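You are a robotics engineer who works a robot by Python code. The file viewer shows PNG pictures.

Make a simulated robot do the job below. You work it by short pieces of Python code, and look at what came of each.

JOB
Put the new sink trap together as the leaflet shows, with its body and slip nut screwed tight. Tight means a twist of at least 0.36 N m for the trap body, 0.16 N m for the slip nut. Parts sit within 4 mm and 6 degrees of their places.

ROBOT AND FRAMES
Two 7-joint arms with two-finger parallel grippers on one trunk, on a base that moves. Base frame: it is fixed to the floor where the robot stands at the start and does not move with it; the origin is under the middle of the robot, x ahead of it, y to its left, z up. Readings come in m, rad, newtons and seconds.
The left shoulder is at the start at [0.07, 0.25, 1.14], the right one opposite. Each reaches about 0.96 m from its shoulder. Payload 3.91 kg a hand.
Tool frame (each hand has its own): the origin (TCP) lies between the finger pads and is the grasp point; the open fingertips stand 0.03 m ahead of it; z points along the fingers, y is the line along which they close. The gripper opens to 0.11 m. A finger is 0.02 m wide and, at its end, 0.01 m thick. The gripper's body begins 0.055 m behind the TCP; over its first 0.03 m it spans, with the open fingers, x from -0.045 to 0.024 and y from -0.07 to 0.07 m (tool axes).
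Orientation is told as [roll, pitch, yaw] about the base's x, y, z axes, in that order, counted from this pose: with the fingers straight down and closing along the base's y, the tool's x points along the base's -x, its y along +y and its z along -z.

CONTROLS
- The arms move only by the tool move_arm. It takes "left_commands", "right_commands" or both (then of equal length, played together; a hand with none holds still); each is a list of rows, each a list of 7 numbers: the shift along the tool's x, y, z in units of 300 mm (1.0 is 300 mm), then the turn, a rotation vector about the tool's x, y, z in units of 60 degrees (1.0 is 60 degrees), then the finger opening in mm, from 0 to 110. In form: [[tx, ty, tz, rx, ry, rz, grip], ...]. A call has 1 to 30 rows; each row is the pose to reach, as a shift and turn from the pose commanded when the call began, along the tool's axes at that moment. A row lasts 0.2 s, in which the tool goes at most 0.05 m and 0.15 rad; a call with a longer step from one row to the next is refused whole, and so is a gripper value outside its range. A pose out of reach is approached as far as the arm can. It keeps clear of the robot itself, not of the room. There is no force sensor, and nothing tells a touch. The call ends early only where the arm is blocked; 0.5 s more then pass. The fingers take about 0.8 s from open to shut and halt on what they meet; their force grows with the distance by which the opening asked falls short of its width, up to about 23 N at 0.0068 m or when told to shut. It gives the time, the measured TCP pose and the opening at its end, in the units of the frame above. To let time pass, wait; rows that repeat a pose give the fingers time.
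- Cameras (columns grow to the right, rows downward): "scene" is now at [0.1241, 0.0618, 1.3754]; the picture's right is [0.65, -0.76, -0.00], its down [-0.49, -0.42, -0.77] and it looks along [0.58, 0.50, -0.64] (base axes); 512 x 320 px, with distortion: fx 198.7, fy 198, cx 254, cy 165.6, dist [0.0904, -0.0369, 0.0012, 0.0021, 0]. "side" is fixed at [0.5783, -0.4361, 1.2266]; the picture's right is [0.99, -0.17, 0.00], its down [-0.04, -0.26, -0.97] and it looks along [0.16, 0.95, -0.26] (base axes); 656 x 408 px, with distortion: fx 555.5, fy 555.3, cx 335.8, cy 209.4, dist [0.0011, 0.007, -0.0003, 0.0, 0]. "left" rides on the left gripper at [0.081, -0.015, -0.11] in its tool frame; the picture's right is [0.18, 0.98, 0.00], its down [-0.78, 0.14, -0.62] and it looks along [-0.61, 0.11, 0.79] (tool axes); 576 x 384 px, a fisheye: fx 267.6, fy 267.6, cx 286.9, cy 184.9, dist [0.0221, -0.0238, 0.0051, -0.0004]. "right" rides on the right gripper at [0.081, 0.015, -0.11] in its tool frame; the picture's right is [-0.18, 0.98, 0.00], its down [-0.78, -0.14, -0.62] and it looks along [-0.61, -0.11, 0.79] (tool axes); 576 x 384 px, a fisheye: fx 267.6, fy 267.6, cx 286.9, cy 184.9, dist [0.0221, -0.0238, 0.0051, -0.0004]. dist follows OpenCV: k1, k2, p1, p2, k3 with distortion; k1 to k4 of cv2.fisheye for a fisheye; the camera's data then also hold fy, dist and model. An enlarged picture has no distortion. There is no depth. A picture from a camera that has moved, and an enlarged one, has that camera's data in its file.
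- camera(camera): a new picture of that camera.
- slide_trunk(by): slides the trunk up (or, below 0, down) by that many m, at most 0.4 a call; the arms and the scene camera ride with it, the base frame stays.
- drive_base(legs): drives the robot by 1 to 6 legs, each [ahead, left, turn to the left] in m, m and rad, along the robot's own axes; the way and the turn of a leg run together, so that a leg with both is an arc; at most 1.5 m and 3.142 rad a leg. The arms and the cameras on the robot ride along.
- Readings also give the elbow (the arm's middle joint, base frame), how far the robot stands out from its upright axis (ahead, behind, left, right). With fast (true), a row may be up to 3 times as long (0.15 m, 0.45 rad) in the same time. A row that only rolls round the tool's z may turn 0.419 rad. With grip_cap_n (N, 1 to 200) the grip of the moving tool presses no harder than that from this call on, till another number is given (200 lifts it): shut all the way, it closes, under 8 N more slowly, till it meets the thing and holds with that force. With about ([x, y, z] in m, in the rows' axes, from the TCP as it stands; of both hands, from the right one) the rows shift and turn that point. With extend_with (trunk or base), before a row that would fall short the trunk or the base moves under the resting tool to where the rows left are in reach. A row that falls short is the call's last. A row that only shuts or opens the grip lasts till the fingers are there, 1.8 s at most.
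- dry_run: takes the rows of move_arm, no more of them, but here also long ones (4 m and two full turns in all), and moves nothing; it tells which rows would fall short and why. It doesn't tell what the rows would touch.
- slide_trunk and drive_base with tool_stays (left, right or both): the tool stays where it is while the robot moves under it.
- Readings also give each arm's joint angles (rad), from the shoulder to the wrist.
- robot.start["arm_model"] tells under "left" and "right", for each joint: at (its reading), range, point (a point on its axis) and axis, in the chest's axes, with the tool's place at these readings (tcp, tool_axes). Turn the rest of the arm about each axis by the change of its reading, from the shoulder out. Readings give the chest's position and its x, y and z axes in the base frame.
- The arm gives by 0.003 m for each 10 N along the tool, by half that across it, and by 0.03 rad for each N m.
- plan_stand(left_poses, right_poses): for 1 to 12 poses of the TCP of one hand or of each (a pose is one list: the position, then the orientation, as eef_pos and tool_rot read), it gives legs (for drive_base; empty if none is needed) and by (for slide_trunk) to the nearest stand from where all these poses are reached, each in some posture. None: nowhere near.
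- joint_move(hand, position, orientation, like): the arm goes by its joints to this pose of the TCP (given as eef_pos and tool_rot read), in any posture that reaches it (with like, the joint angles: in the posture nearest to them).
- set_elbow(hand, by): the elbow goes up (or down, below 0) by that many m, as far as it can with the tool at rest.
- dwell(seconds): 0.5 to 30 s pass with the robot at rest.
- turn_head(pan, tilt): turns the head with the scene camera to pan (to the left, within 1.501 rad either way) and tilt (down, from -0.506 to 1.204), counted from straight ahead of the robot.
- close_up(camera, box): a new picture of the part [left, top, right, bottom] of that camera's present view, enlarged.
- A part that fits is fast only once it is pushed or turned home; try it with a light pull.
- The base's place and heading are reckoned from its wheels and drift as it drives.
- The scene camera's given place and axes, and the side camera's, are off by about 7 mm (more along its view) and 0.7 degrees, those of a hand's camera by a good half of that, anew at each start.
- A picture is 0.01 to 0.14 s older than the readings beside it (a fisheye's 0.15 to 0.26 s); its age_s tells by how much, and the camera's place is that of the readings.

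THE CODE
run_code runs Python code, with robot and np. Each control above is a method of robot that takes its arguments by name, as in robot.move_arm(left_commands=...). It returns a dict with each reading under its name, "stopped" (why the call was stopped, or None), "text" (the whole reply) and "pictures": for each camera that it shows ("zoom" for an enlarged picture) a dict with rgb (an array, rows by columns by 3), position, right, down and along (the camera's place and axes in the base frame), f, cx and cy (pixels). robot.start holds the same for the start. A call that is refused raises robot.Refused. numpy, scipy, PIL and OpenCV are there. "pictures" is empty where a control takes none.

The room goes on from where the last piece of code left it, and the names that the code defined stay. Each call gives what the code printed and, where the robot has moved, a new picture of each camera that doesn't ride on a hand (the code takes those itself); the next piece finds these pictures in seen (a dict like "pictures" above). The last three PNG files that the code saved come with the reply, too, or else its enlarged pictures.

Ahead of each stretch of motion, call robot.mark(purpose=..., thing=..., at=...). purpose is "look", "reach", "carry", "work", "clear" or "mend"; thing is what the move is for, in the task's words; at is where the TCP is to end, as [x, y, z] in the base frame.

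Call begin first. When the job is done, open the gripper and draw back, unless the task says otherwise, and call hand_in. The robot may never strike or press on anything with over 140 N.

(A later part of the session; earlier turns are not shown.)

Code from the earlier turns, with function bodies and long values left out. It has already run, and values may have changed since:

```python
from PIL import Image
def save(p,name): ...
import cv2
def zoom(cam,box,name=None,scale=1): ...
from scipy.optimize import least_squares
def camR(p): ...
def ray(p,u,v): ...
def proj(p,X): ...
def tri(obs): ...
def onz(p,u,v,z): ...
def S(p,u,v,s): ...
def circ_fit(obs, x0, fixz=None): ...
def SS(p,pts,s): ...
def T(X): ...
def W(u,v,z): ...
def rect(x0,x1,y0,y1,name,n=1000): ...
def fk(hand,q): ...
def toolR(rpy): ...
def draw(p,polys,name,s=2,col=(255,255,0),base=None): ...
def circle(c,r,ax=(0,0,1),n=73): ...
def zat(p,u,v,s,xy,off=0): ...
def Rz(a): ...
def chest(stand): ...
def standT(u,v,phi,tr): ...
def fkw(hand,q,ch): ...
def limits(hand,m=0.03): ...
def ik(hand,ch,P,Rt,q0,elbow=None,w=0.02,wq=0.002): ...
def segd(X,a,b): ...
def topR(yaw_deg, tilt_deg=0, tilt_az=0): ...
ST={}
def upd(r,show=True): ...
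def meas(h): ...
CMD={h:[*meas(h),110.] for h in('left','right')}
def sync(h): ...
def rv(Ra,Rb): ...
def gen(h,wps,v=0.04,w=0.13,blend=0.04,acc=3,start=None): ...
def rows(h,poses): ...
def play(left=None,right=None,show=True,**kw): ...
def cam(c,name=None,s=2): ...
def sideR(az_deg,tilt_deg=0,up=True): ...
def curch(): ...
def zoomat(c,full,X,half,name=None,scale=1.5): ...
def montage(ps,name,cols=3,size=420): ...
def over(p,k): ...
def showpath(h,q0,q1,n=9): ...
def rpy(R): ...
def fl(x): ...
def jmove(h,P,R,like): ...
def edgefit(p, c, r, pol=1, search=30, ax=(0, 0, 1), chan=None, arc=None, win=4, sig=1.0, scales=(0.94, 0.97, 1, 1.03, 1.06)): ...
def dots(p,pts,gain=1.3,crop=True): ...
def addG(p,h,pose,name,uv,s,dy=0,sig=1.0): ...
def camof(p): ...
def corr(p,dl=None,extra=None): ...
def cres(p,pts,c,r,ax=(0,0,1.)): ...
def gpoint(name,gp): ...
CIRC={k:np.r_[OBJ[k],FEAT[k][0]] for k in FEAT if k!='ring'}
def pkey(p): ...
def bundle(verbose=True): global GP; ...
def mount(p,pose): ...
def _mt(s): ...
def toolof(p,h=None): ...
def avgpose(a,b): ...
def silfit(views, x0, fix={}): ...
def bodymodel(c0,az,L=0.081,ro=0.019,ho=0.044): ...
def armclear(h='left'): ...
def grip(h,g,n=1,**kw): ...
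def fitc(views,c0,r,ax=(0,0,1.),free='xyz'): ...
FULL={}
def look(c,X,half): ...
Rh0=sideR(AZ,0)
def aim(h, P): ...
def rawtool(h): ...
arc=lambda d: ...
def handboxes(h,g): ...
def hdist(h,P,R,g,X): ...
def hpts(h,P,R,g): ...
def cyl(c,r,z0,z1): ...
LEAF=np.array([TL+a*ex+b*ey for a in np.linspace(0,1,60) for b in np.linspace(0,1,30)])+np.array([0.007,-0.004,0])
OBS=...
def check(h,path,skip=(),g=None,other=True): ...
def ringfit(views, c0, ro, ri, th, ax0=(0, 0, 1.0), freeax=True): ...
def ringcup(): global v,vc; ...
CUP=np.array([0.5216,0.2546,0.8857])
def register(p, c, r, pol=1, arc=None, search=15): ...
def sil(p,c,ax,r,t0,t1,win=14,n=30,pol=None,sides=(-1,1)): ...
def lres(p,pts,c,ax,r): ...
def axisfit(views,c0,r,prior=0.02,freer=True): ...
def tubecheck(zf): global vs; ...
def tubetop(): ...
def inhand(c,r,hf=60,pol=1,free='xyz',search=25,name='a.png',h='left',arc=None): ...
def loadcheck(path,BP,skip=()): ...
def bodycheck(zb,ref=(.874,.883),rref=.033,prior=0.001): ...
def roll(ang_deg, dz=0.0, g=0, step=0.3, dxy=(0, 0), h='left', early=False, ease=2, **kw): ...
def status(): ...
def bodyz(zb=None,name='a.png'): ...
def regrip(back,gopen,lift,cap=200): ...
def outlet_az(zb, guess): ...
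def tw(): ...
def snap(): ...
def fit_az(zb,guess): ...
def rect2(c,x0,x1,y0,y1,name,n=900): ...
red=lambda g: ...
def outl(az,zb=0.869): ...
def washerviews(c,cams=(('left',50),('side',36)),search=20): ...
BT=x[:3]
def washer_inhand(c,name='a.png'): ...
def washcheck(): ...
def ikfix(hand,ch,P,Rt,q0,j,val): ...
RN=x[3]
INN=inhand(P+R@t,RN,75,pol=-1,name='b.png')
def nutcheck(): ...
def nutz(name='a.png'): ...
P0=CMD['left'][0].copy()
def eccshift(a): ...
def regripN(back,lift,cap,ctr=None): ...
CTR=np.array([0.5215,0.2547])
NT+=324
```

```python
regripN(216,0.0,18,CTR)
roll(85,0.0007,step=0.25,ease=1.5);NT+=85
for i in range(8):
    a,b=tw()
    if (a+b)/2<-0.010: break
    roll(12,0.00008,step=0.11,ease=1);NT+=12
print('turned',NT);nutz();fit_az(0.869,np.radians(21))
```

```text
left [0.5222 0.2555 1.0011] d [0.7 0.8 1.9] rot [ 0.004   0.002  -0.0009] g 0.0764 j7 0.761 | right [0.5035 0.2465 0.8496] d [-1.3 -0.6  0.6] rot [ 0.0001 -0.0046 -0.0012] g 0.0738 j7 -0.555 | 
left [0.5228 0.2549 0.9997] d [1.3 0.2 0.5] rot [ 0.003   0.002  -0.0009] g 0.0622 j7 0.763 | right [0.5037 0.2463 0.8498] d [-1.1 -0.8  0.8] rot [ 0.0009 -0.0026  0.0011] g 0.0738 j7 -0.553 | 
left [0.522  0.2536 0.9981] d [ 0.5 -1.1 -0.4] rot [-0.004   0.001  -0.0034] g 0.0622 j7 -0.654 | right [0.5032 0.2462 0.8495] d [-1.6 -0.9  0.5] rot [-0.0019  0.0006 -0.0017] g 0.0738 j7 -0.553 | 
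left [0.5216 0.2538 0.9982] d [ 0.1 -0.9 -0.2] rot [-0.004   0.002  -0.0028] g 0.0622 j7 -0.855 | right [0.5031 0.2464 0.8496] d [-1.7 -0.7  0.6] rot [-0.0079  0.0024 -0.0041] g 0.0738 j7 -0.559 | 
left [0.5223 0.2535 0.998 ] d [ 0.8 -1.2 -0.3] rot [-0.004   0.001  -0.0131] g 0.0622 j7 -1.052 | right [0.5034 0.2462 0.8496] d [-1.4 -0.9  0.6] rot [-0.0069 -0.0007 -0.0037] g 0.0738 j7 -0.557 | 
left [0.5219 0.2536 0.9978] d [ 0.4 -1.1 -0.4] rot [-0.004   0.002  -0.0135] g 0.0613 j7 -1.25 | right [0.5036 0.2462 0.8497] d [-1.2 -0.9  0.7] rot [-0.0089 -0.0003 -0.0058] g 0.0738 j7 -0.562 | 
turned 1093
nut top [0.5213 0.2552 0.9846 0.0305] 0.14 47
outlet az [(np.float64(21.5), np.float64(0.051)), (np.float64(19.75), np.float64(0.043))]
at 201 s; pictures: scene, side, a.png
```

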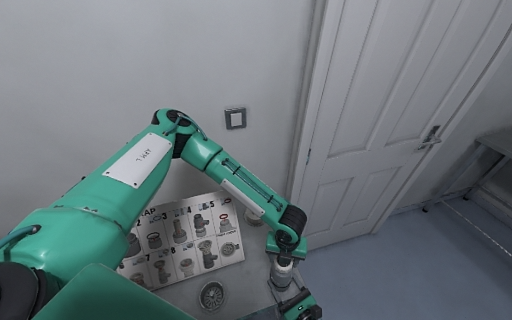

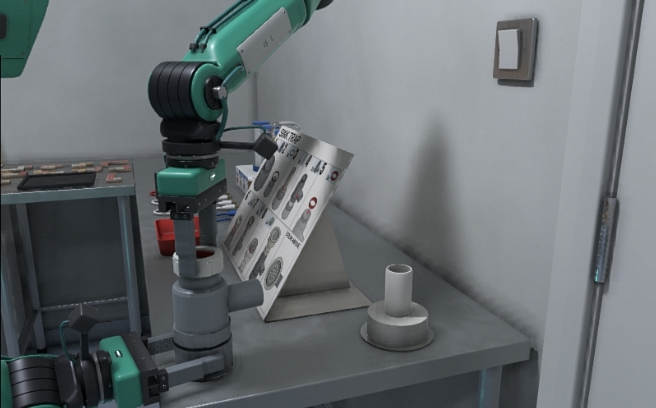

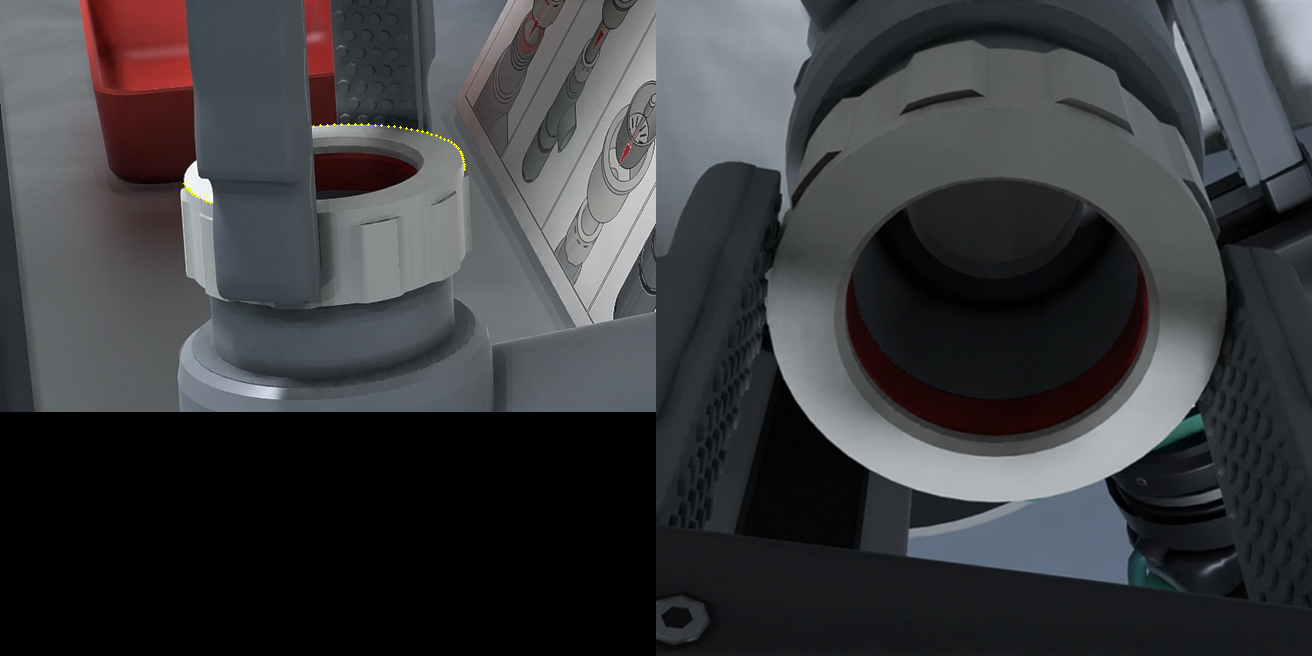

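```python
DR=CIRC['drain'][:3]
ps=look('side',np.r_[DR[:2],0.875],58)
c=np.r_[DR[:2],0.858];pts=edgefit(ps,c,.045,-1,14,arc=lambda d:d[:,1]<0.02,win=3);x,e=fitc([(ps,pts)],c,.045,free='xzr');print('cup top',x,e);ZD=x[2]
sk=sil(ps,np.r_[DR[:2],0],(0,0,1),.0195,.885,.918);print(axisfit([(ps,sk)],np.r_[DR[:2],.9],.0195,prior=1e-4))
Image.fromarray(dots(ps,np.r_[pts,sk],1.1,False)).resize((984,618)).save('a.png')
c0,R0c=curch()
for dz in(-0.12,-0.15):
    ch=(c0+[0,0,dz],R0c)
    for az in(32,40):
        Rd=sideR(az,4);Pd=np.r_[DR[:2],ZD+0.0135]-Rd[:,2]*0.010
        q,e=ik('right',ch,Pd,Rd,[0.9,0.3,-1.5,0.9,-1.8,-0.3,-1.0]);pts_=fkw('right',q,ch)[2];print(dz,az,q.round(2),round(e,4),'elbow',T(pts_[3]).round(3),'dist',np.linalg.norm(pts_[5]-pts_[1]).round(3))
    Ri=sideR(25,-4,up=False);Pi=np.r_[BT[:2],1.0]-Ri[:,2]*0.01
    for j7 in(2.2,-2.9):
        q,e=ik('right',ch,Pi,Ri,[0.5,0.5,-1.4,1.9,-1.8,-0.4,j7]);print('   insert',q.round(2),round(e,4))
```

```text
cup top [0.8069 0.3057 0.8569 0.046 ] 0.11
(array([0.7883, 0.2462]), array([ 0., -0.]), np.float64(0.0185), 0.07)
-0.12 32 [ 1.12 -0.14 -2.07  0.76 -2.06 -0.59  0.37] 0.0001 elbow [-0.105 -0.11   1.098] dist 0.73
-0.12 40 [ 1.14 -0.2  -2.21  0.61 -2.2  -0.76  0.63] 0.0001 elbow [-0.091 -0.09   1.105] dist 0.747
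   insert [ 0.71  0.64 -1.51  2.07 -1.29 -0.31  2.04] 0.0001
   insert [ 0.34  0.56 -1.08  2.07 -2.75  0.07 -2.97] 0.0
-0.15 32 [ 1.17 -0.09 -2.04  0.88 -2.01 -0.53  0.31] 0.0001 elbow [-0.108 -0.131  1.086] dist 0.714
-0.15 40 [ 1.21 -0.15 -2.19  0.75 -2.15 -0.7   0.58] 0.0001 elbow [-0.091 -0.115  1.101] dist 0.731
   insert [ 0.84  0.66 -1.6   2.13 -1.13 -0.39  1.96] 0.0001
   insert [ 0.35  0.55 -1.05  2.13 -2.72  0.15 -2.97] 0.0
at 201 s; pictures: a.png
```

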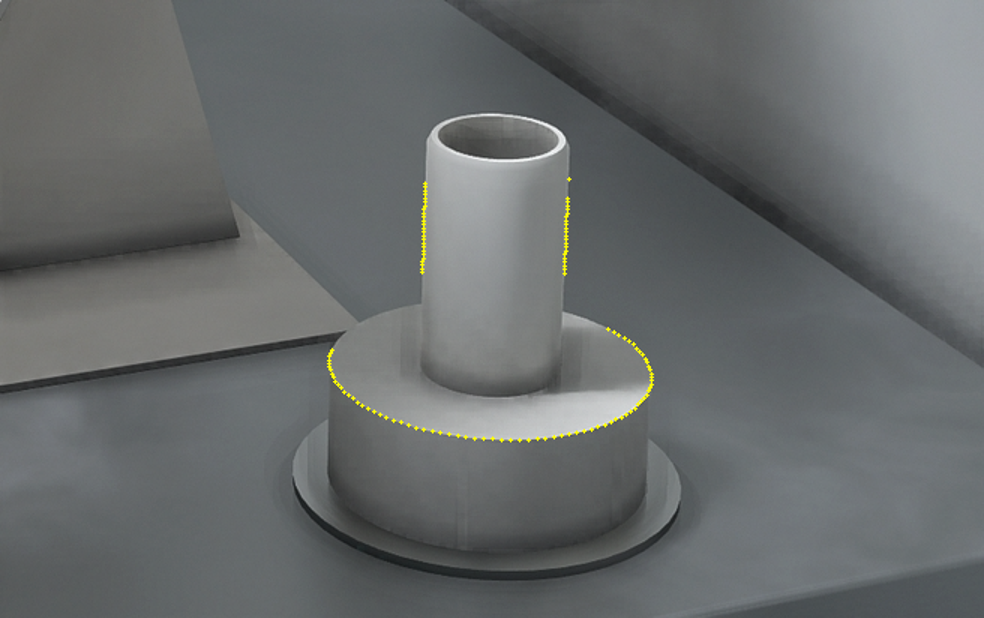

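```python
OBS['asm']=np.vstack([OBS['asm'],cyl(CUP,.032,.962,.985)])
OBS['drain']=np.vstack([cyl(DR,.020,.857,.927),cyl(DR,.046,.82,.857),cyl(DR,.057,.82,.823)])
SC=CIRC['strainer'][:3]
PL0=CMD['left'][0].copy();PR0=CMD['right'][0].copy()
print('left yaw T',np.degrees(ST['left_tool_rot'][2])-10.2)
Rs=topR(-110)
pl=gen('left',[(PL0+[0,0,0.06],None,80),(np.r_[SC[:2],1.10],Rs,45)],start=(PL0,CMD['left'][1],80),blend=0.03)
Rd=sideR(40,4)
pr=gen('right',[(PR0-Rh0[:,2]*0.085,Rh0,100),(W(-.04,-.06,.875),sideR(22,2),90),(W(.08,-.10,.895),Rd,72)],start=(PR0,Rh0,100),blend=0.03,v=0.035)
check('left',pl);check('right',pr)
```

```text
left yaw T 151.77516868348374
18 rows {'leaf': 0.151, 'drain': 0.235, 'strainer': 0.185, 'switch': 0.352, 'asm': 0.008, 'tray': 0.28, 'other': 0.073, 'wall': 0.368, 'table': 0.155} left hand would fall short: row 14, 15, 16, 17, 18 (row 14: joint 4 at its end (1 is at the shoulder); short by 0.008 m and 0.052 rad; the last pose is in reach with the trunk moved by 0.1 m; with extend_with the robot looks for a place from which the rows are in reach)
13 rows {'leaf': 0.125, 'drain': 0.221, 'strainer': 0.137, 'switch': 0.522, 'asm': 0.012, 'tray': 0.396, 'other': 0.083, 'wall': 0.419, 'table': 0.005} every row is in reach
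at 201 s; pictures: scene, side
```

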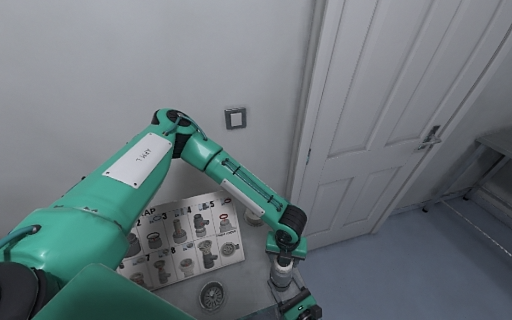

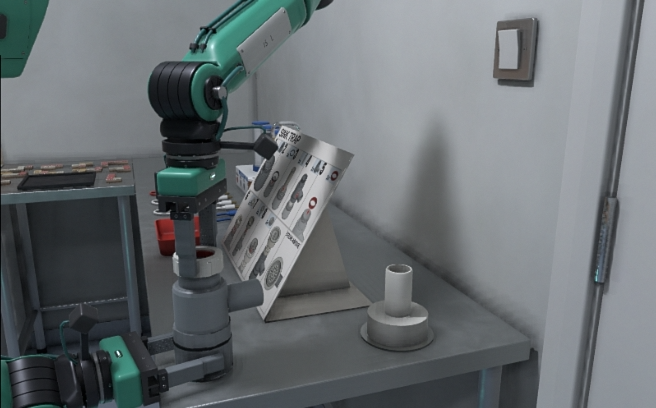

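```python
pl=gen('left',[(PL0+[0,0,0.05],None,80),(W(.08,.24,1.02),topR(-140),50),(np.r_[SC[:2],0.918],Rs,36)],start=(PL0,CMD['left'][1],80),blend=0.025)
check('left',pl)
robot.mark(purpose='clear',thing='slip nut and trap cup',at=fl(PL0+[0,0,0.05]))
play(left=[(PL0,CMD['left'][1],80)],right=[(PR0,Rh0,100)],show=False,grip_cap_n=200)
print(ST['left_grip_width'],ST['right_grip_width'])
```

```text
18 rows {'leaf': 0.075, 'drain': 0.234, 'strainer': 0.028, 'switch': 0.352, 'asm': 0.008, 'tray': 0.178, 'other': 0.073, 'wall': 0.368, 'table': 0.068} every row is in reach
0.0805 0.0998
at 201 s; pictures: scene, side
```

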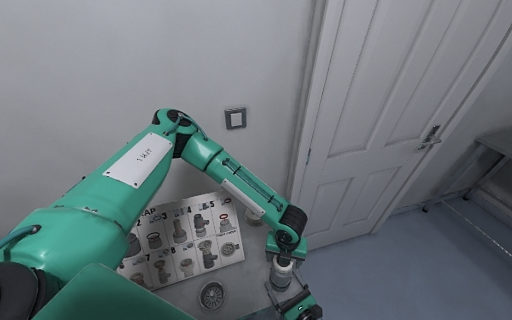

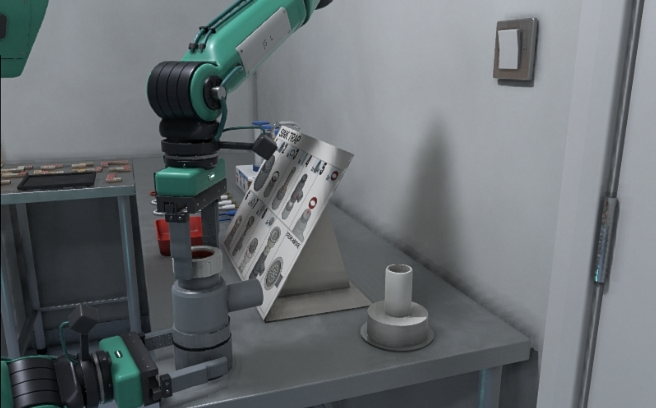

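```python
Pd=np.r_[DR[:2],ZD+0.0140]-Rd[:,2]*0.010
robot.mark(purpose='reach',thing='drain',at=fl(Pd))
play(left=pl,right=pr);print(armclear())
c0,R0c=curch()
q,e=ik('left',(c0-[0,0,0.14],R0c),*meas('left'),ST['left_joint angles']);pts_=fkw('left',q,(c0-[0,0,0.14],R0c))[2];print(q.round(2),e,T(pts_[3]),segd(LEAF,pts_[3],pts_[5]),segd(LEAF,pts_[1],pts_[3]))
```

```text
left [0.4993 0.4955 0.9175] T [0.0885 0.3097 0.9175] [-0.002 -0.003 -1.743] g 0.0362 q [ 1.15  1.02 -2.15  2.27  0.7  -1.08  0.34] elbT [0.28  0.561 1.293]
right [0.5626 0.0901 0.8951] T [ 0.0791 -0.1005  0.8951] [-0.058  1.499 -2.322] g 0.0718 q [ 0.98  0.5  -2.02  1.17 -2.53 -0.86  0.41] elbT [-0.305 -0.258  1.187]
left meas-cmd mm [ 1.   0.4 -0.5] rot(tool) [ 0.002  -0.003   0.0012]
right meas-cmd mm [-0.8 -0.6  0.1] rot(tool) [ 0.0016 -0.0019  0.0041]
0.175
[ 1.4   1.16 -2.04  2.48  1.05 -1.26  0.21] 0.017914521092272647 [0.2769 0.6031 1.2211] 0.13188443750401782 0.13984959071784359
at 206 s; pictures: scene, side
```

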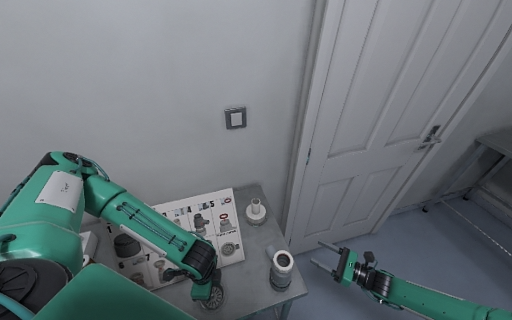

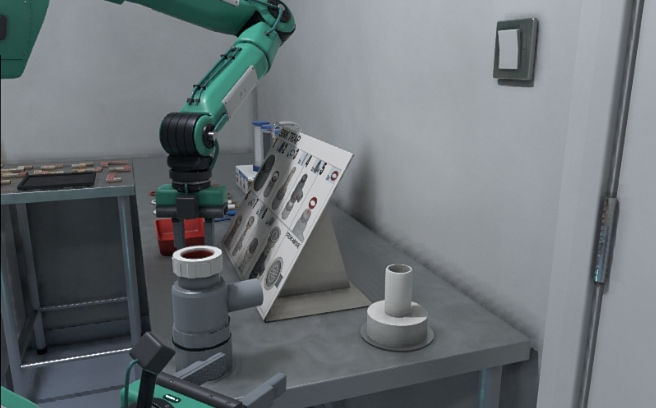

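```python
for dz in(-0.09,-0.105):
    ch=(c0+[0,0,dz],R0c)
    q,e=ik('left',ch,*meas('left'),ST['left_joint angles']);print(dz,'left',q.round(2),round(e,4))
    for az in(32,36,40):
        R_=sideR(az,5);P_=np.r_[DR[:2],ZD+0.014]-R_[:,2]*0.012;q=np.array(ST['right_joint angles']);P1,R1=meas('right')
        for t in np.linspace(0.1,1,8): q,e=ik('right',ch,P1+(P_-P1)*t,R_,q)
        pts_=fkw('right',q,ch)[2];print('  ',az,q.round(2),round(e,4),'elbow',T(pts_[3]).round(3),'asm',round(segd(OBS['asm'],pts_[3],pts_[5]),3),'dist',np.linalg.norm(pts_[5]-pts_[1]).round(3))
```

```text
-0.09 left [ 1.31  1.13 -2.1   2.45  0.87 -1.2   0.28] 0.0
   32 [ 1.01 -0.14 -1.9   0.66 -2.39 -0.57  0.51] 0.0 elbow [-0.118 -0.093  1.092] asm 0.092 dist 0.742
   36 [ 1.02 -0.18 -1.97  0.58 -2.44 -0.66  0.63] 0.0 elbow [-0.108 -0.084  1.099] asm 0.099 dist 0.75
   40 [ 1.03 -0.22 -2.04  0.47 -2.5  -0.77  0.74] 0.0 elbow [-0.1   -0.069  1.101] asm 0.101 dist 0.758
-0.105 left [ 1.34  1.15 -2.09  2.48  0.9  -1.23  0.27] 0.0
   32 [ 1.03 -0.11 -1.88  0.73 -2.37 -0.53  0.49] 0.0 elbow [-0.12  -0.107  1.084] asm 0.096 dist 0.733
   36 [ 1.05 -0.14 -1.96  0.66 -2.43 -0.62  0.6 ] 0.0 elbow [-0.111 -0.1    1.092] asm 0.103 dist 0.741
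   40 [ 1.06 -0.18 -2.02  0.57 -2.48 -0.72  0.71] 0.0 elbow [-0.102 -0.088  1.097] asm 0.109 dist 0.75
at 206 s; pictures: none, as the robot has not moved
```

```python
Rd=sideR(36,5);Pd=np.r_[DR[:2],ZD+0.0140]-Rd[:,2]*0.012
robot.mark(purpose='reach',thing='drain',at=fl(Pd))
r=upd(robot.slide_trunk(by=-0.095,tool_stays='both'));print([l for l in r['text'].split('\n') if not any(l.startswith(k) for k in ST)],ST['chest position'])
for h in CMD: print(h,(meas(h)[0]-CMD[h][0])*1000,rv(CMD[h][1],meas(h)[1]))
pr=gen('right',[(Pd-Rd[:,2]*0.13+[0,0,0.004],Rd,68),(Pd-Rd[:,2]*0.065+[0,0,0.002],Rd,64)],v=0.035,acc=3)
check('right',pr);check('right',gen('right',[(Pd,Rd,60)],start=pr[-1]))
```

```text
left [0.4992 0.4955 0.9179] T [0.0884 0.3097 0.9179] [-0.002 -0.003 -1.743] g 0.0362 q [ 1.34  1.13 -2.12  2.47  0.88 -1.21  0.3 ] elbT [0.278 0.598 1.249]
right [0.5626 0.0897 0.8954] T [ 0.079  -0.1009  0.8954] [-0.051  1.499 -2.317] g 0.0718 q [ 1.13  0.63 -2.01  1.47 -2.51 -0.71  0.43] elbT [-0.335 -0.295  1.155]
[] [0.1165, 0.4163, 1.3043]
left [ 0.9439  0.3737 -0.1   ] [ 0.002  -0.003   0.0012]
right [-0.8441 -1.0472  0.4   ] [-0.0004 -0.0019  0.0037]
11 rows {'leaf': 0.116, 'drain': 0.014, 'strainer': 0.249, 'switch': 0.36, 'asm': 0.048, 'tray': 0.466, 'other': 0.233, 'wall': 0.207, 'table': 0.02} every row is in reach
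4 rows {'leaf': 0.095, 'drain': 0.001, 'strainer': 0.243, 'switch': 0.32, 'asm': 0.048, 'tray': 0.449, 'other': 0.224, 'wall': 0.156, 'table': 0.012} every row is in reach
at 208 s; pictures: scene, side
```

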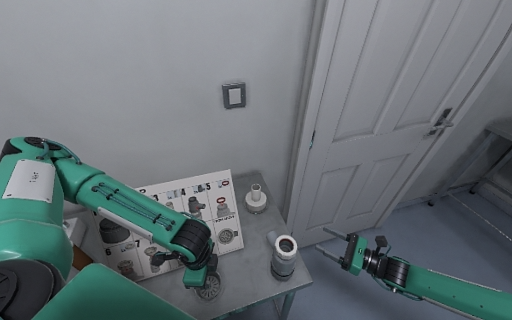

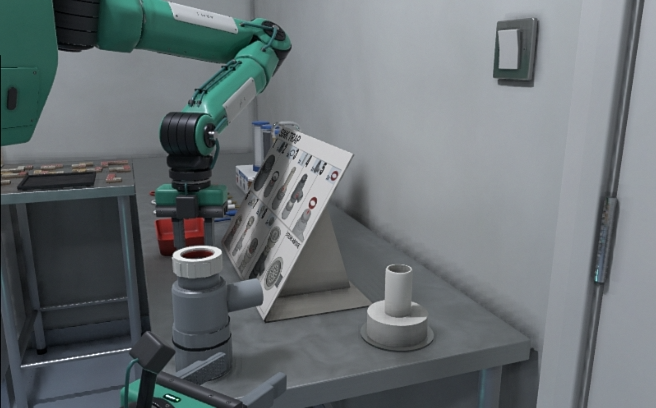

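```python
play(right=pr)
def rclear():
    p,R,pts,_=fkw('right',ST['right_joint angles'],curch());off=meas('right')[0]-p;return round(segd(OBS['asm'],pts[3]+off,pts[5]+off),3)
print('forearm to assembly',rclear())
p=look('right',np.r_[DR[:2],0.88],70)
c=np.r_[DR[:2],ZD];d0=-Rd[:,2]
pts=edgefit(p,c,.046,-1,16,win=3);x,e=fitc([(p,pts)],c,.046);P,R=rawtool('right');print(x,e,'in tool',R.T@(x[:3]-P),'expected',CMD['right'][1].T@(c-CMD['right'][0]))
Image.fromarray(dots(p,pts,1.1,False)).save('a.png')
```

```text
left [0.4994 0.4958 0.9173] T [0.0887 0.31   0.9173] [-0.002 -0.003 -1.743] g 0.0362 q [ 1.34  1.13 -2.12  2.47  0.88 -1.21  0.3 ] elbT [0.28  0.594 1.249]
right [0.7556 0.2493 0.8794] T [0.2972 0.022  0.8794] [ 0.03   1.483 -2.303] g 0.0647 q [ 1.07  0.06 -1.91  0.93 -2.42 -0.57  0.5 ] elbT [-0.158 -0.165  1.102]
right meas-cmd mm [ 1.8 -1.  -0.2] rot(tool) [ 0.0021 -0.0005 -0.0028]
forearm to assembly 0.137
[0.8063 0.3065 0.8561 0.046 ] 0.13 in tool [-0.0157 -0.0012  0.0769] expected [-0.0159 -0.      0.0784]
at 211 s; pictures: scene, side, a.png
```

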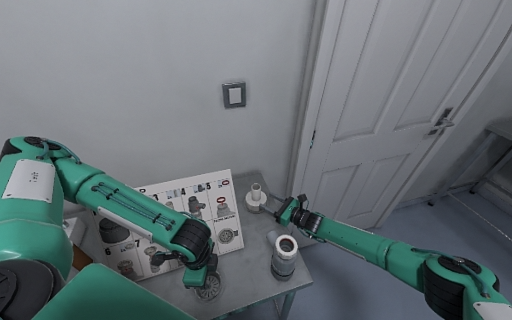

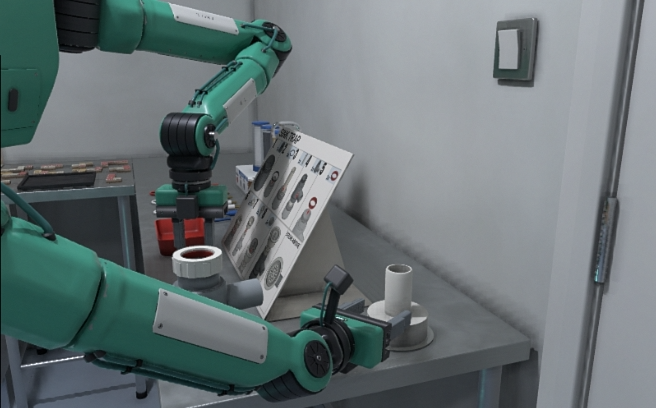

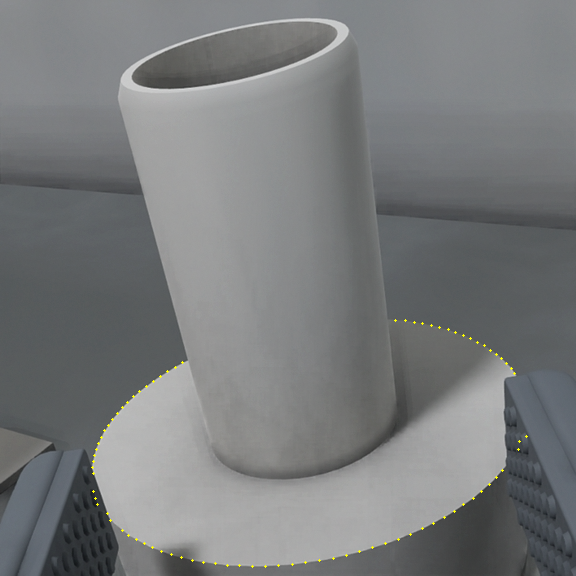

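```python
Pd=np.r_[DR[:2],ZD+0.0148]-Rd[:,2]*0.012-Rd[:,1]*0.0006
play(right=gen('right',[(Pd,Rd,54)],v=0.018));print('forearm to assembly',rclear())
grip('right',0);print('width',ST['right_grip_width'])
p=look('right',np.r_[DR[:2],0.885],110)
c=np.r_[DR[:2],0.927];pts=edgefit(p,c,.0169,1,25,win=3);x,e=fitc([(p,pts)],c,.0169);P,R=rawtool('right');print(x,e,'tip in tool',R.T@(x[:3]-P))
Image.fromarray(dots(p,pts,1.1,False)).save('a.png')
Pm,Rm=meas('right');AXT=Rm.T@np.array([0,0,1.]);TIP=Rm.T@(np.r_[DR[:2],0.927]-Pm);print('axis (toward tip) in tool',AXT,'tip',TIP)
DP=(OBS.pop('drain')-Pm)@Rm
Image.fromarray(look('side',np.r_[DR[:2],0.875],58)['rgb']).save('b.png')
```

```text
left [0.4995 0.4958 0.9173] T [0.0888 0.31   0.9173] [-0.004 -0.003 -1.743] g 0.0362 q [ 1.34  1.12 -2.12  2.47  0.88 -1.21  0.3 ] elbT [0.281 0.593 1.25 ]
right [0.7991 0.2969 0.8729] T [0.3484 0.0612 0.8729] [-0.03   1.48  -2.365] g 0.0547 q [ 1.05 -0.14 -1.96  0.65 -2.42 -0.63  0.6 ] elbT [-0.112 -0.097  1.096]
right meas-cmd mm [ 1.  -0.5  0.2] rot(tool) [ 0.0004 -0.0035  0.0027]
forearm to assembly 0.104
width 0.0394
[0.8054 0.3063 0.9269 0.0169] 0.17 tip in tool [ 0.0547 -0.0001  0.0063]
axis (toward tip) in tool [ 0.9958  0.0001 -0.0917] tip [ 0.0551 -0.0006  0.0064]
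at 214 s; pictures: scene, side, a.png, b.png
```

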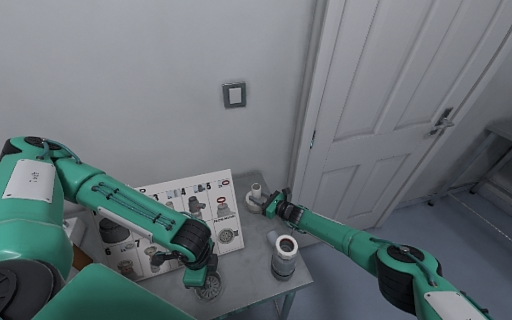

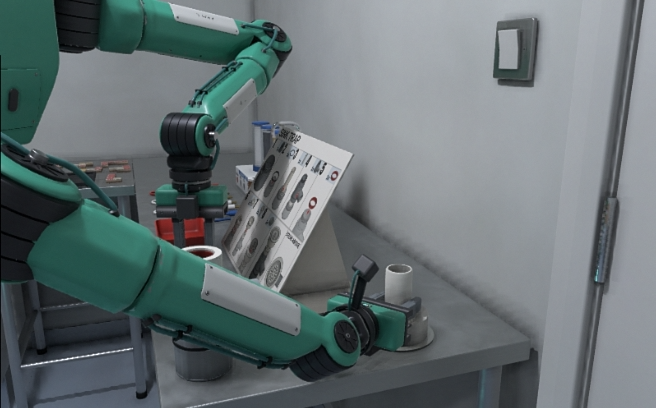

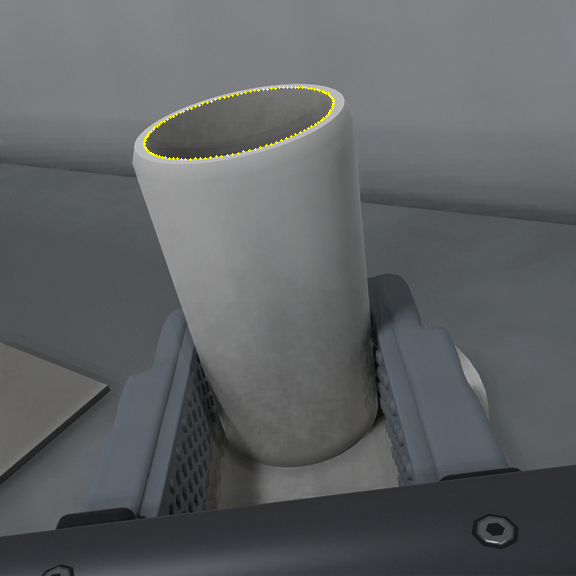

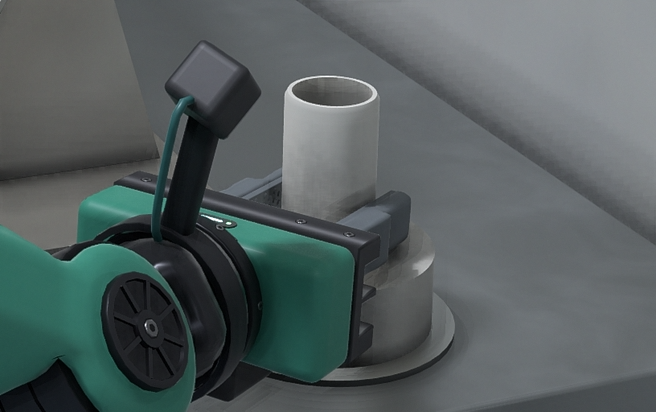

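```python
TIP=np.array([0.0549,-0.0001,0.0063]);TILT=np.degrees(np.arcsin(0.0905))
Ri=sideR(10,-TILT,up=False);NT_=np.r_[BT[:2],0.9846]
robot.mark(purpose='carry',thing='drain',at=fl(NT_-[0,0,0.038]-Ri@TIP))
r=upd(robot.slide_trunk(by=0.095,tool_stays='left'));print([l for l in r['text'].split('\n') if not any(l.startswith(k) for k in ST)],ST['chest position'])
CMD['right'][0]=CMD['right'][0]+[0,0,0.0945]
for h in CMD: print(h,(meas(h)[0]-CMD[h][0])*1000,rv(CMD[h][1],meas(h)[1]))
def flipR(az,rolldeg): return sideR(az,5+(-TILT-5)*rolldeg/180)@Rz(np.radians(rolldeg))
print(rv(flipR(10,180),Ri))
Phov=NT_+[0,0,0.007]-Ri@TIP
wps=[(W(.29,-.01,1.04),flipR(33,15),0),(W(.17,-.08,1.10),flipR(26,80),0),(W(.06,-.04,1.115),flipR(17,150),0),(Phov+[0,0,0.04],Ri,0),(Phov,Ri,0)]
path=gen('right',wps,v=0.035,w=0.135,blend=0.03,acc=3)
q=np.array(ST['right_joint angles']);ch=curch();mn=9
for i,(P,R,g) in enumerate(path):
    q,e=ik('right',ch,P,R,q);pts_=fkw('right',q,ch)[2];mn=min(mn,segd(OBS['asm'],pts_[3],pts_[5]))
    if i%4==0 or i==len(path)-1: print(i,q.round(2),round(e,4),T(pts_[3]).round(2))
print('forearm',mn)
check('right',path);loadcheck(path,DP)
```

```text
left [0.4989 0.495  0.9168] T [0.0881 0.3093 0.9168] [-0.004 -0.003 -1.743] g 0.0362 q [ 1.16  1.02 -2.16  2.27  0.7  -1.08  0.35] elbT [0.281 0.564 1.298]
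right [0.799  0.2972 0.9669] T [0.3484 0.0615 0.9669] [ 0.024  1.482 -2.311] g 0.0394 q [ 1.05 -0.14 -1.95  0.66 -2.43 -0.62  0.59] elbT [-0.112 -0.099  1.194]
[] [0.1188, 0.4165, 1.3961]
left [ 0.6439 -0.1263 -1.2   ] [ 0.004  -0.003   0.0012]
right [ 0.8569 -0.2429 -0.3344] [ 0.0002 -0.0015 -0.0022]
[ 0. -0.  0.]
0 [ 1.05 -0.14 -1.95  0.66 -2.42 -0.62  0.61] 0.0 [-0.11 -0.1   1.19]
4 [ 1.15  0.18 -1.87  1.14 -2.29 -0.47  0.69] 0.0 [-0.18 -0.21  1.23]
8 [ 1.18  0.37 -1.86  1.38 -2.11 -0.45  0.98] 0.0 [-0.23 -0.26  1.24]
12 [ 1.2   0.54 -1.85  1.59 -1.93 -0.44  1.29] 0.0 [-0.29 -0.29  1.26]
16 [ 1.14  0.65 -1.83  1.76 -1.74 -0.47  1.54] 0.0 [-0.34 -0.3   1.25]
20 [ 1.06  0.73 -1.79  1.93 -1.53 -0.51  1.74] 0.0 [-0.38 -0.3   1.24]
24 [ 0.91  0.7  -1.76  2.04 -1.29 -0.64  1.85] 0.0 [-0.38 -0.28  1.2 ]
28 [ 0.73  0.55 -1.75  1.96 -1.31 -0.77  2.  ] 0.0 [-0.37 -0.23  1.13]
29 [ 0.73  0.55 -1.76  1.95 -1.32 -0.77  2.02] 0.0 [-0.37 -0.23  1.13]
forearm 0.12122356922671615
30 rows {'leaf': 0.092, 'strainer': 0.222, 'switch': 0.255, 'asm': 0.045, 'tray': 0.43, 'other': 0.153, 'wall': 0.165, 'table': 0.111} every row is in reach
leaf 0.094 strainer 0.223 switch 0.232 asm 0.01 tray 0.444 wall 0.146
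at 216 s; pictures: scene, side
```

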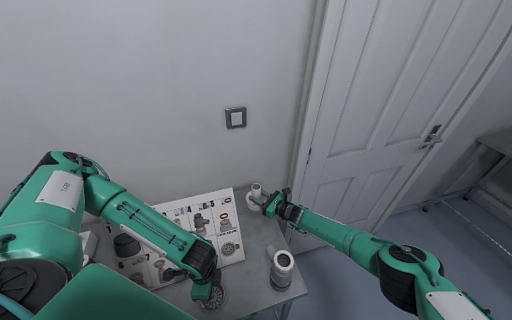

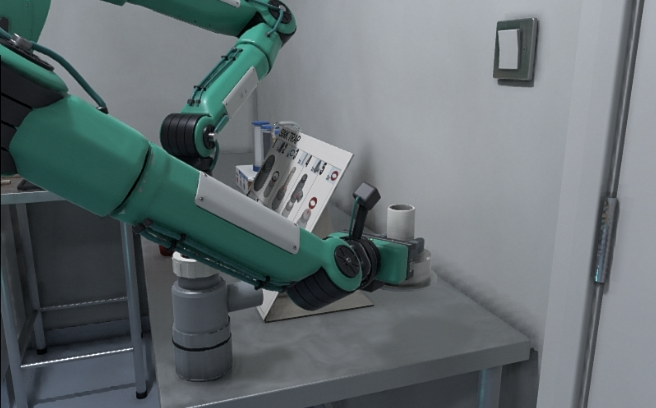

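```python
def rows(h,poses):
    P0,R0_,_=CMD[h];out=[];prev=np.zeros(3)
    for P,R,g in poses:
        w=rv(R0_,R);n=np.linalg.norm(w)
        if n>1e-6:
            alt=w*(1-2*np.pi/n)
            if np.linalg.norm(alt-prev)<np.linalg.norm(w-prev): w=alt
        prev=w;out.append([float(x) for x in (*(R0_.T@(P-P0)/0.3),*(w/np.radians(60)),g)])
    return out
rw=rows('right',path);print(np.array(rw)[-8:,3:6].round(2).tolist())
r=robot.move_arm(right_commands=rw);upd(r);CMD['right']=[path[-1][0],path[-1][1],0]
print([l for l in r['text'].split('\n') if not any(l.startswith(k) for k in ST)]);status()
VV={c:look(c,NT_+[0,0,z],hf) for c,hf,z in(('right',85,.0),('side',50,.035),('scene',27,.03))}
montage([np.clip(p['rgb']*1.2,0,255).astype('uint8') for p in VV.values()],'a.png',2,640)
```

```text
[[0.07, 0.46, 2.44], [0.1, 0.5, 2.55], [0.15, 0.55, 2.66], [0.19, 0.6, 2.77], [0.24, 0.65, 2.87], [0.26, 0.67, 2.91], [0.26, 0.67, 2.91], [0.26, 0.67, 2.91]]
left [0.4989 0.4955 0.9177] T [0.0882 0.3098 0.9177] [-0.002 -0.003 -1.743] g 0.0362 q [ 1.16  1.02 -2.16  2.27  0.7  -1.07  0.34] elbT [0.279 0.563 1.298]
right [0.5119 0.2508 1.0479] T [0.0576 0.0667 1.0479] [ 3.139 -1.484 -2.782] g 0.0394 q [ 0.73  0.56 -1.76  1.95 -1.32 -0.77  2.02] elbT [-0.369 -0.232  1.131]
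[]
left [0.4989 0.4955 0.9177] d [ 0.6  0.4 -0.3] rot [ 0.002  -0.003   0.0012] g 0.0362 j7 0.342 | right [0.5119 0.2508 1.0479] d [ 1.1 -0.7  2.2] rot [-0.0044  0.0038  0.0006] g 0.0394 j7 2.018 |
at 222 s; pictures: scene, side, a.png
```

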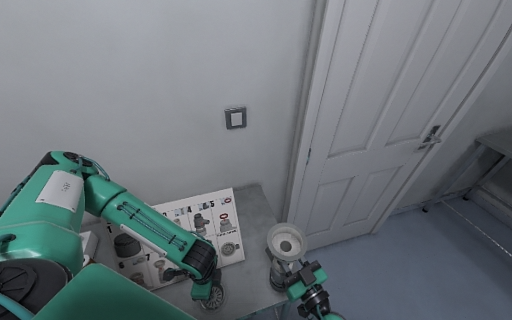

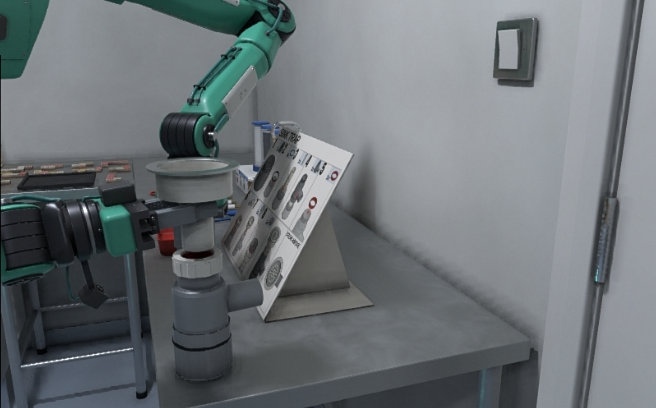

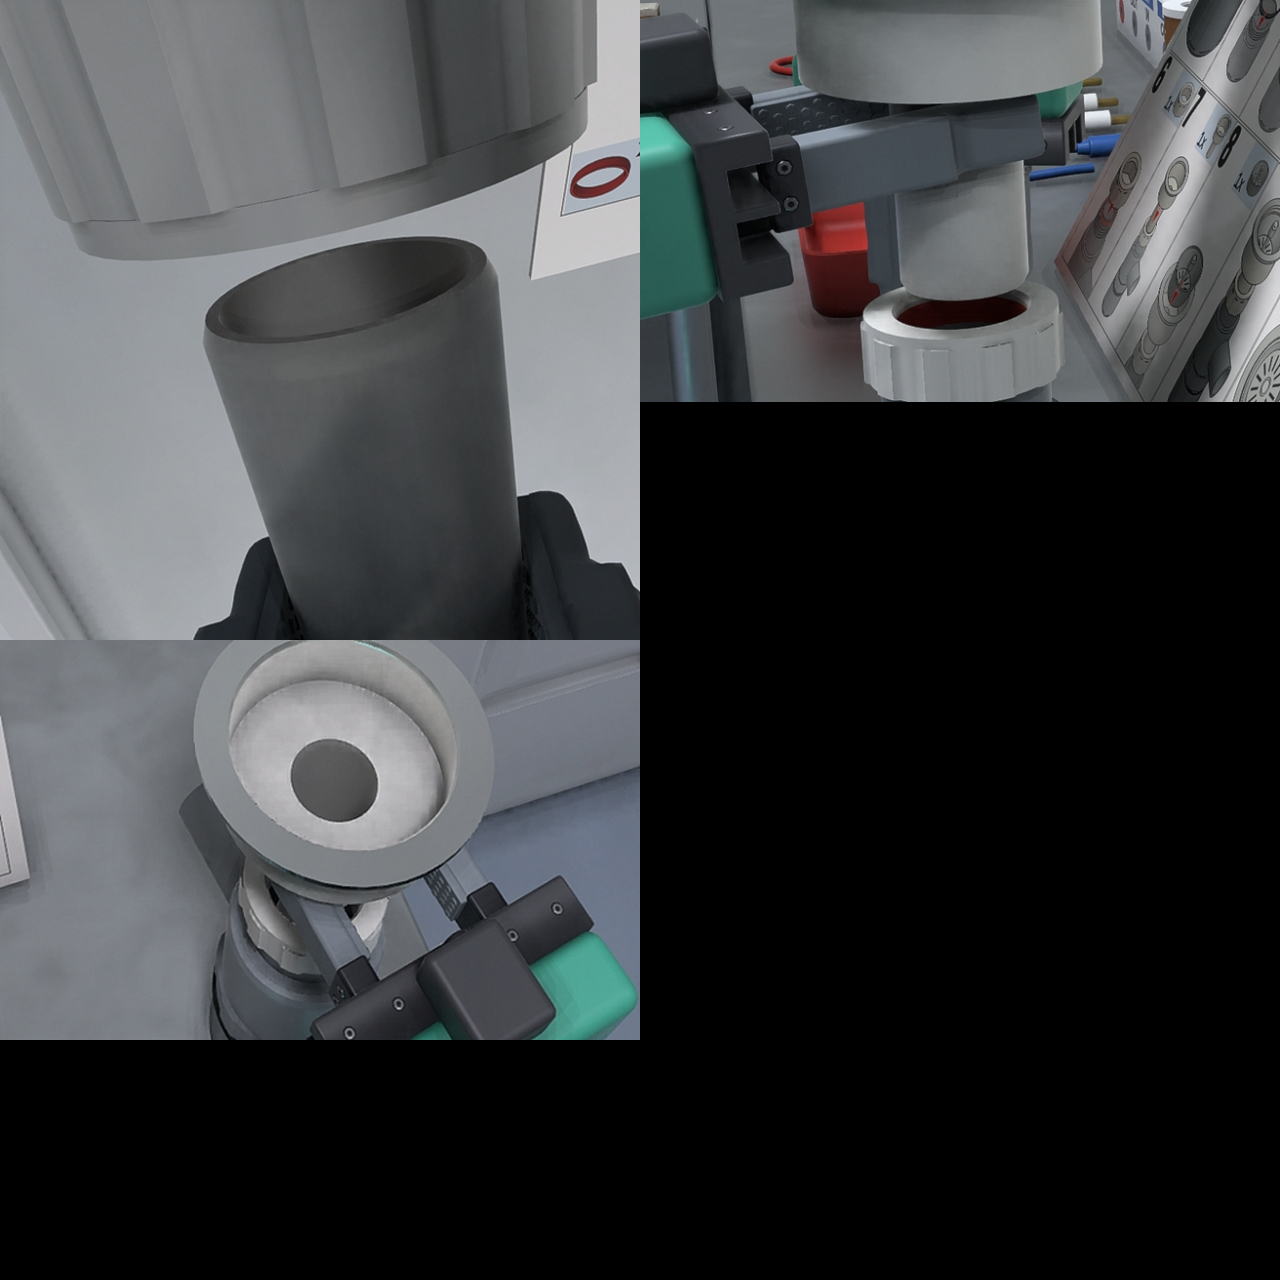

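```python
def draincheck(ztip,zmax):
    ps=look('side',NT_+[0,0,.012],36);pr_=look('right',NT_+[0,0,0.004],100)
    d0=pr_['position']-NT_;d0[2]=0;d0/=np.linalg.norm(d0)
    ns=edgefit(ps,NT_,RN,-1,8,win=2.5,scales=(1,),arc=lambda d:d[:,1]<0.008)
    nr=edgefit(pr_,NT_,RN,1,22,win=4,scales=(.99,1,1.01),arc=lambda d:d@d0>0.010)
    nrs=sil(pr_,np.r_[NT_[:2],0],(0,0,1),RN,.9812,.9842,win=16,n=8)
    def res(x):
        c=x[:3];return np.r_[cres(ps,ns,c,RN),cres(pr_,nr,c+[0,0,x[3]],RN)*0.3,lres(pr_,nrs,c,np.array([0,0,1.]),RN) if len(nrs) else [],x[3]/0.002]
    s=least_squares(res,np.r_[NT_,0],loss='soft_l1',x_scale=1e-3);n=s.x
    ts=sil(ps,np.r_[NT_[:2],0],(0,0,1),.02,max(ztip+.005,.992),zmax,win=12,n=24);tr=sil(pr_,np.r_[NT_[:2],0],(0,0,1),.02,max(ztip+.005,.992),zmax,win=26,n=24)
    xy,tl,r_,e=axisfit([(ps,ts),(pr_,tr)],np.r_[NT_[:2],ztip],.02,prior=0.01)
    print('nut',n,'tail',xy,tl,r_,e,'offset mm',((xy-n[:2])*1000).round(2))
    montage([dots(ps,np.r_[ns,ts],1.2,False),dots(pr_,np.r_[nr,nrs,tr],1.2,False)],'a.png',2,656);return xy-n[:2]
draincheck(0.993,1.028)
P,R=rawtool('right');c=P+R@TIP;p=look('right',c,70);pts=edgefit(p,c,.0169,1,15,win=3);x,e=fitc([(p,pts)],c,.0169);P,R=rawtool('right');print('tip in tool',R.T@(x[:3]-P),e)
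def fitca(views,c0,r):
    def res(x):
        ax=np.array([x[3],x[4],1]);ax/=np.linalg.norm(ax);return np.concatenate([cres(p,pts,x[:3],r+x[5],ax) for p,pts in views])
    s=least_squares(res,np.r_[c0,0,0,0],loss='soft_l1',x_scale=1e-3);return s.x,round(float(np.sqrt(np.median(s.fun**2))),2)
fc=np.r_[NT_[:2],0.993+0.107];vs=[]
for cn,hf in(('side',36),('scene',30)):
    p=look(cn,fc,hf);vs.append((p,edgefit(p,fc,.0425,-1,14,win=3,scales=(.97,1,1.03))))
print('mouth',fitca(vs,fc,.0425));montage([dots(*q) for q in vs],'b.png',2,600)
```

```text
nut [0.5207 0.2529 0.9855 0.0016] tail [0.5222 0.255 ] [-0.0021  0.0011] 0.0199 0.12 offset mm [1.44 2.13]
tip in tool [ 0.0558 -0.0006  0.0004] 1.04
mouth (array([ 0.5219,  0.2556,  1.1004,  0.0038, -0.0022,  0.0003]), 0.61)
at 222 s; pictures: a.png, b.png
```

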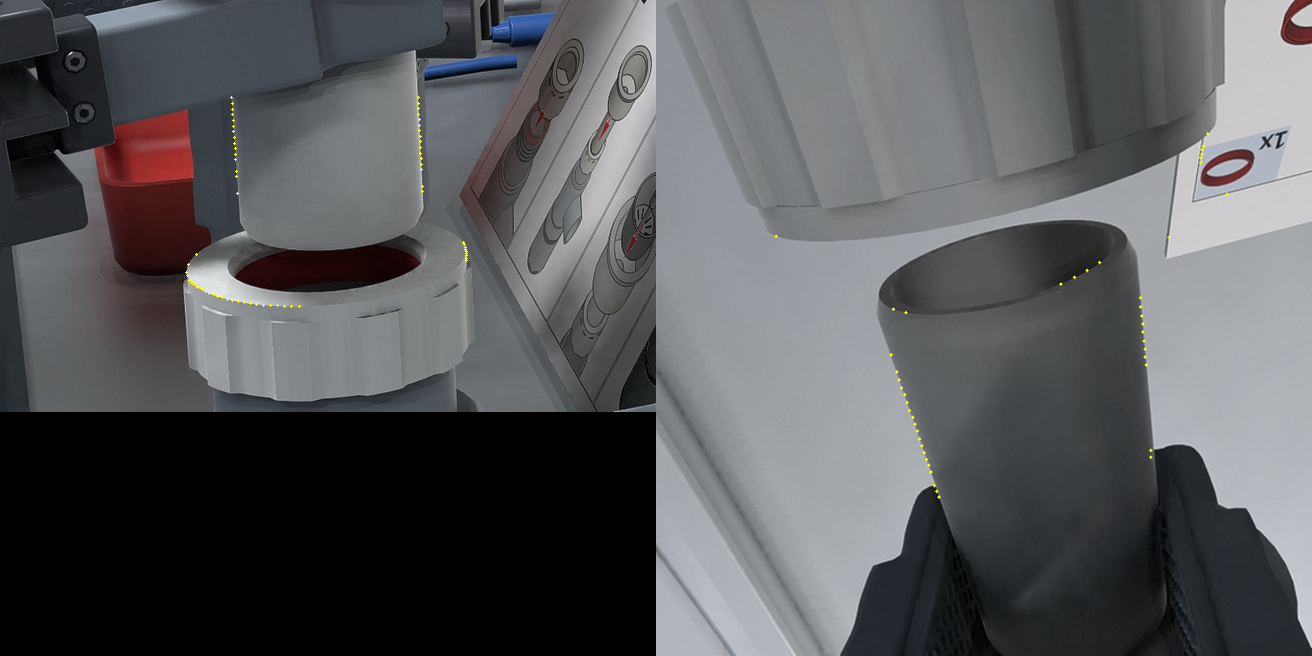

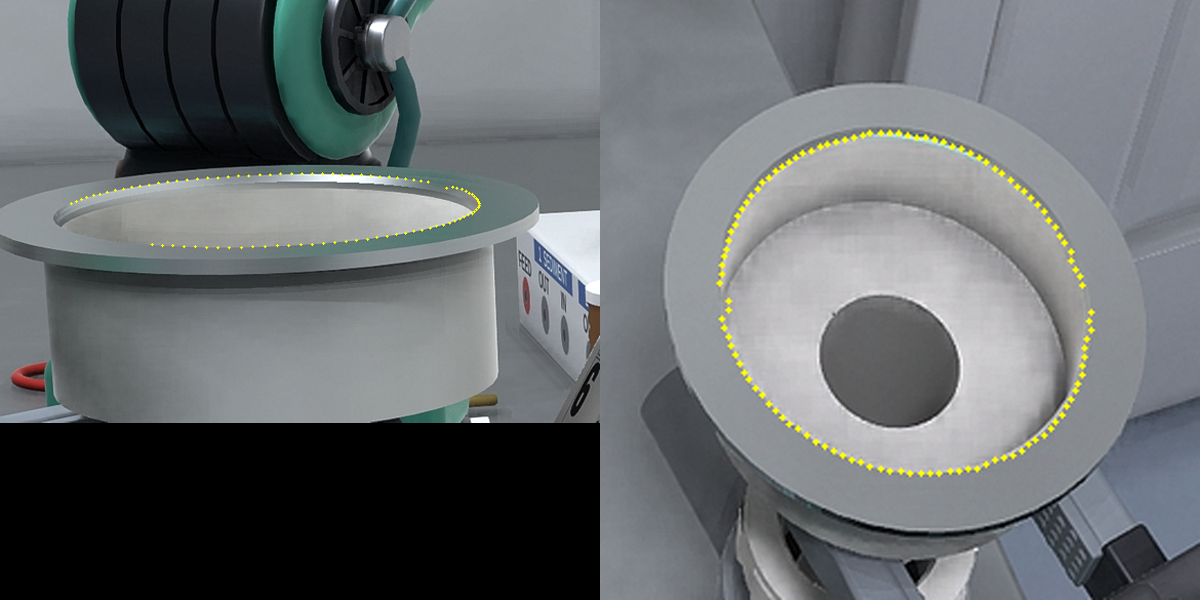

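```python
pr_=look('right',NT_+[0,0,0.004],100)
g=np.clip((pr_['rgb'].astype(float)-60)*2.2,0,255).astype('uint8')
def midaz(p,a,b):
    az=[np.arctan2(*ray(p,*q)[1][1::-1]) for q in(a,b)];return np.mean(az),abs(az[0]-az[1])/2
s=576/656
an,hn=midaz(pr_,((763-656)*s,213*s),((1216-656)*s,105*s))
tr=sil(pr_,np.r_[NT_[:2],0],(0,0,1),.02,.998,1.028,win=26,n=24)
azs=np.array([np.arctan2(*ray(pr_,*q)[1][1::-1]) for q in tr]);m=(azs.max()+azs.min())/2
at=(np.median(azs[azs>m])+np.median(azs[azs<m]))/2;ht=(np.median(azs[azs>m])-np.median(azs[azs<m]))/2
print('nut dist',RN/np.sin(hn),'tail dist',.02/np.sin(ht),'tail left of nut mm',(at-an)*.02/np.sin(ht)*1000,np.degrees(an))
im=draw({**pr_,'rgb':g},[circle(np.r_[0.5212,0.2552,z],RN) for z in(.9846,.9806)],None,1.8)
for q in(((763-656)*s,213*s),((1216-656)*s,105*s)): cv2.drawMarker(im,(int(q[0]*1.8),int(q[1]*1.8)),(255,0,0),cv2.MARKER_CROSS,12)
Image.fromarray(im[:620]).save('a.png')
```

```text
nut dist 0.11158371950889791 tail dist 0.11208641823040726 tail left of nut mm -0.8724592252219775 15.349901343870583
at 222 s; pictures: a.png
```

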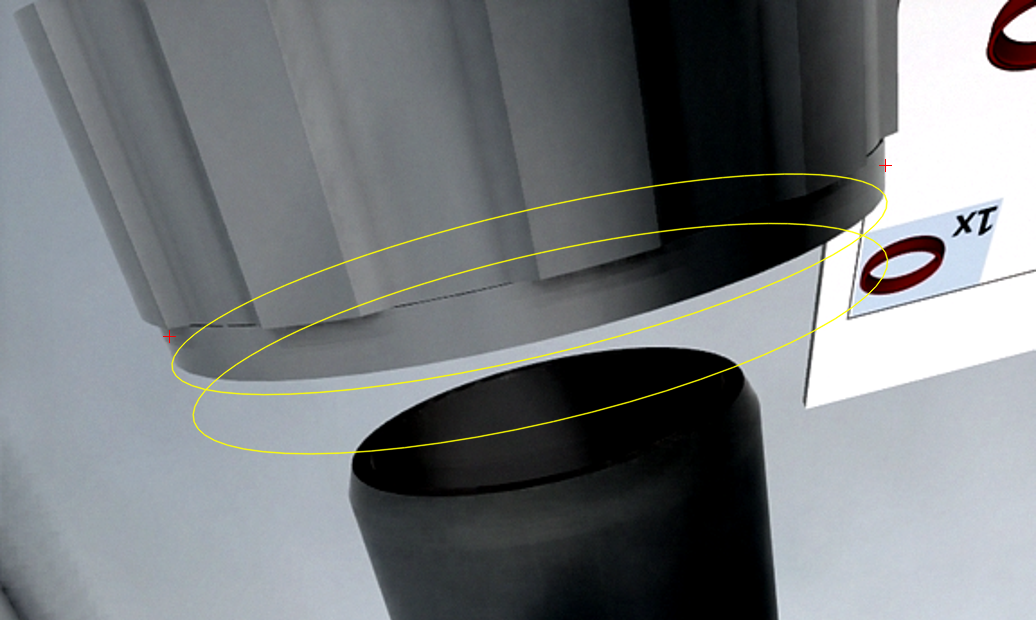

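```python
P,R=rawtool('right');print(P,meas('right')[0],pr_['position'],FULL['right']['position'])
polys=[circle(P+R@TIP,.0185,R@AXT)]+[[P+R@np.array(x) for x in [(-.01,sg*.0205,0),(-.01,sg*.0205,.03),(.01,sg*.0205,.03),(.01,sg*.0205,0)]] for sg in(-1,1)]+[circle(np.r_[0.5212,0.2552,.9846],RN)]
draw({**pr_,'rgb':np.clip(pr_['rgb']*1.5,0,255).astype('uint8')},polys,'a.png',1.6)
f=corr(FULL['right']);draw(f,polys,'b.png',2);0
```

```text
[0.5119 0.2512 1.0466] [0.5119 0.2508 1.0479] [0.415  0.2264 0.9626] [0.4102 0.2292 0.956 ]
at 222 s; pictures: a.png, b.png
```

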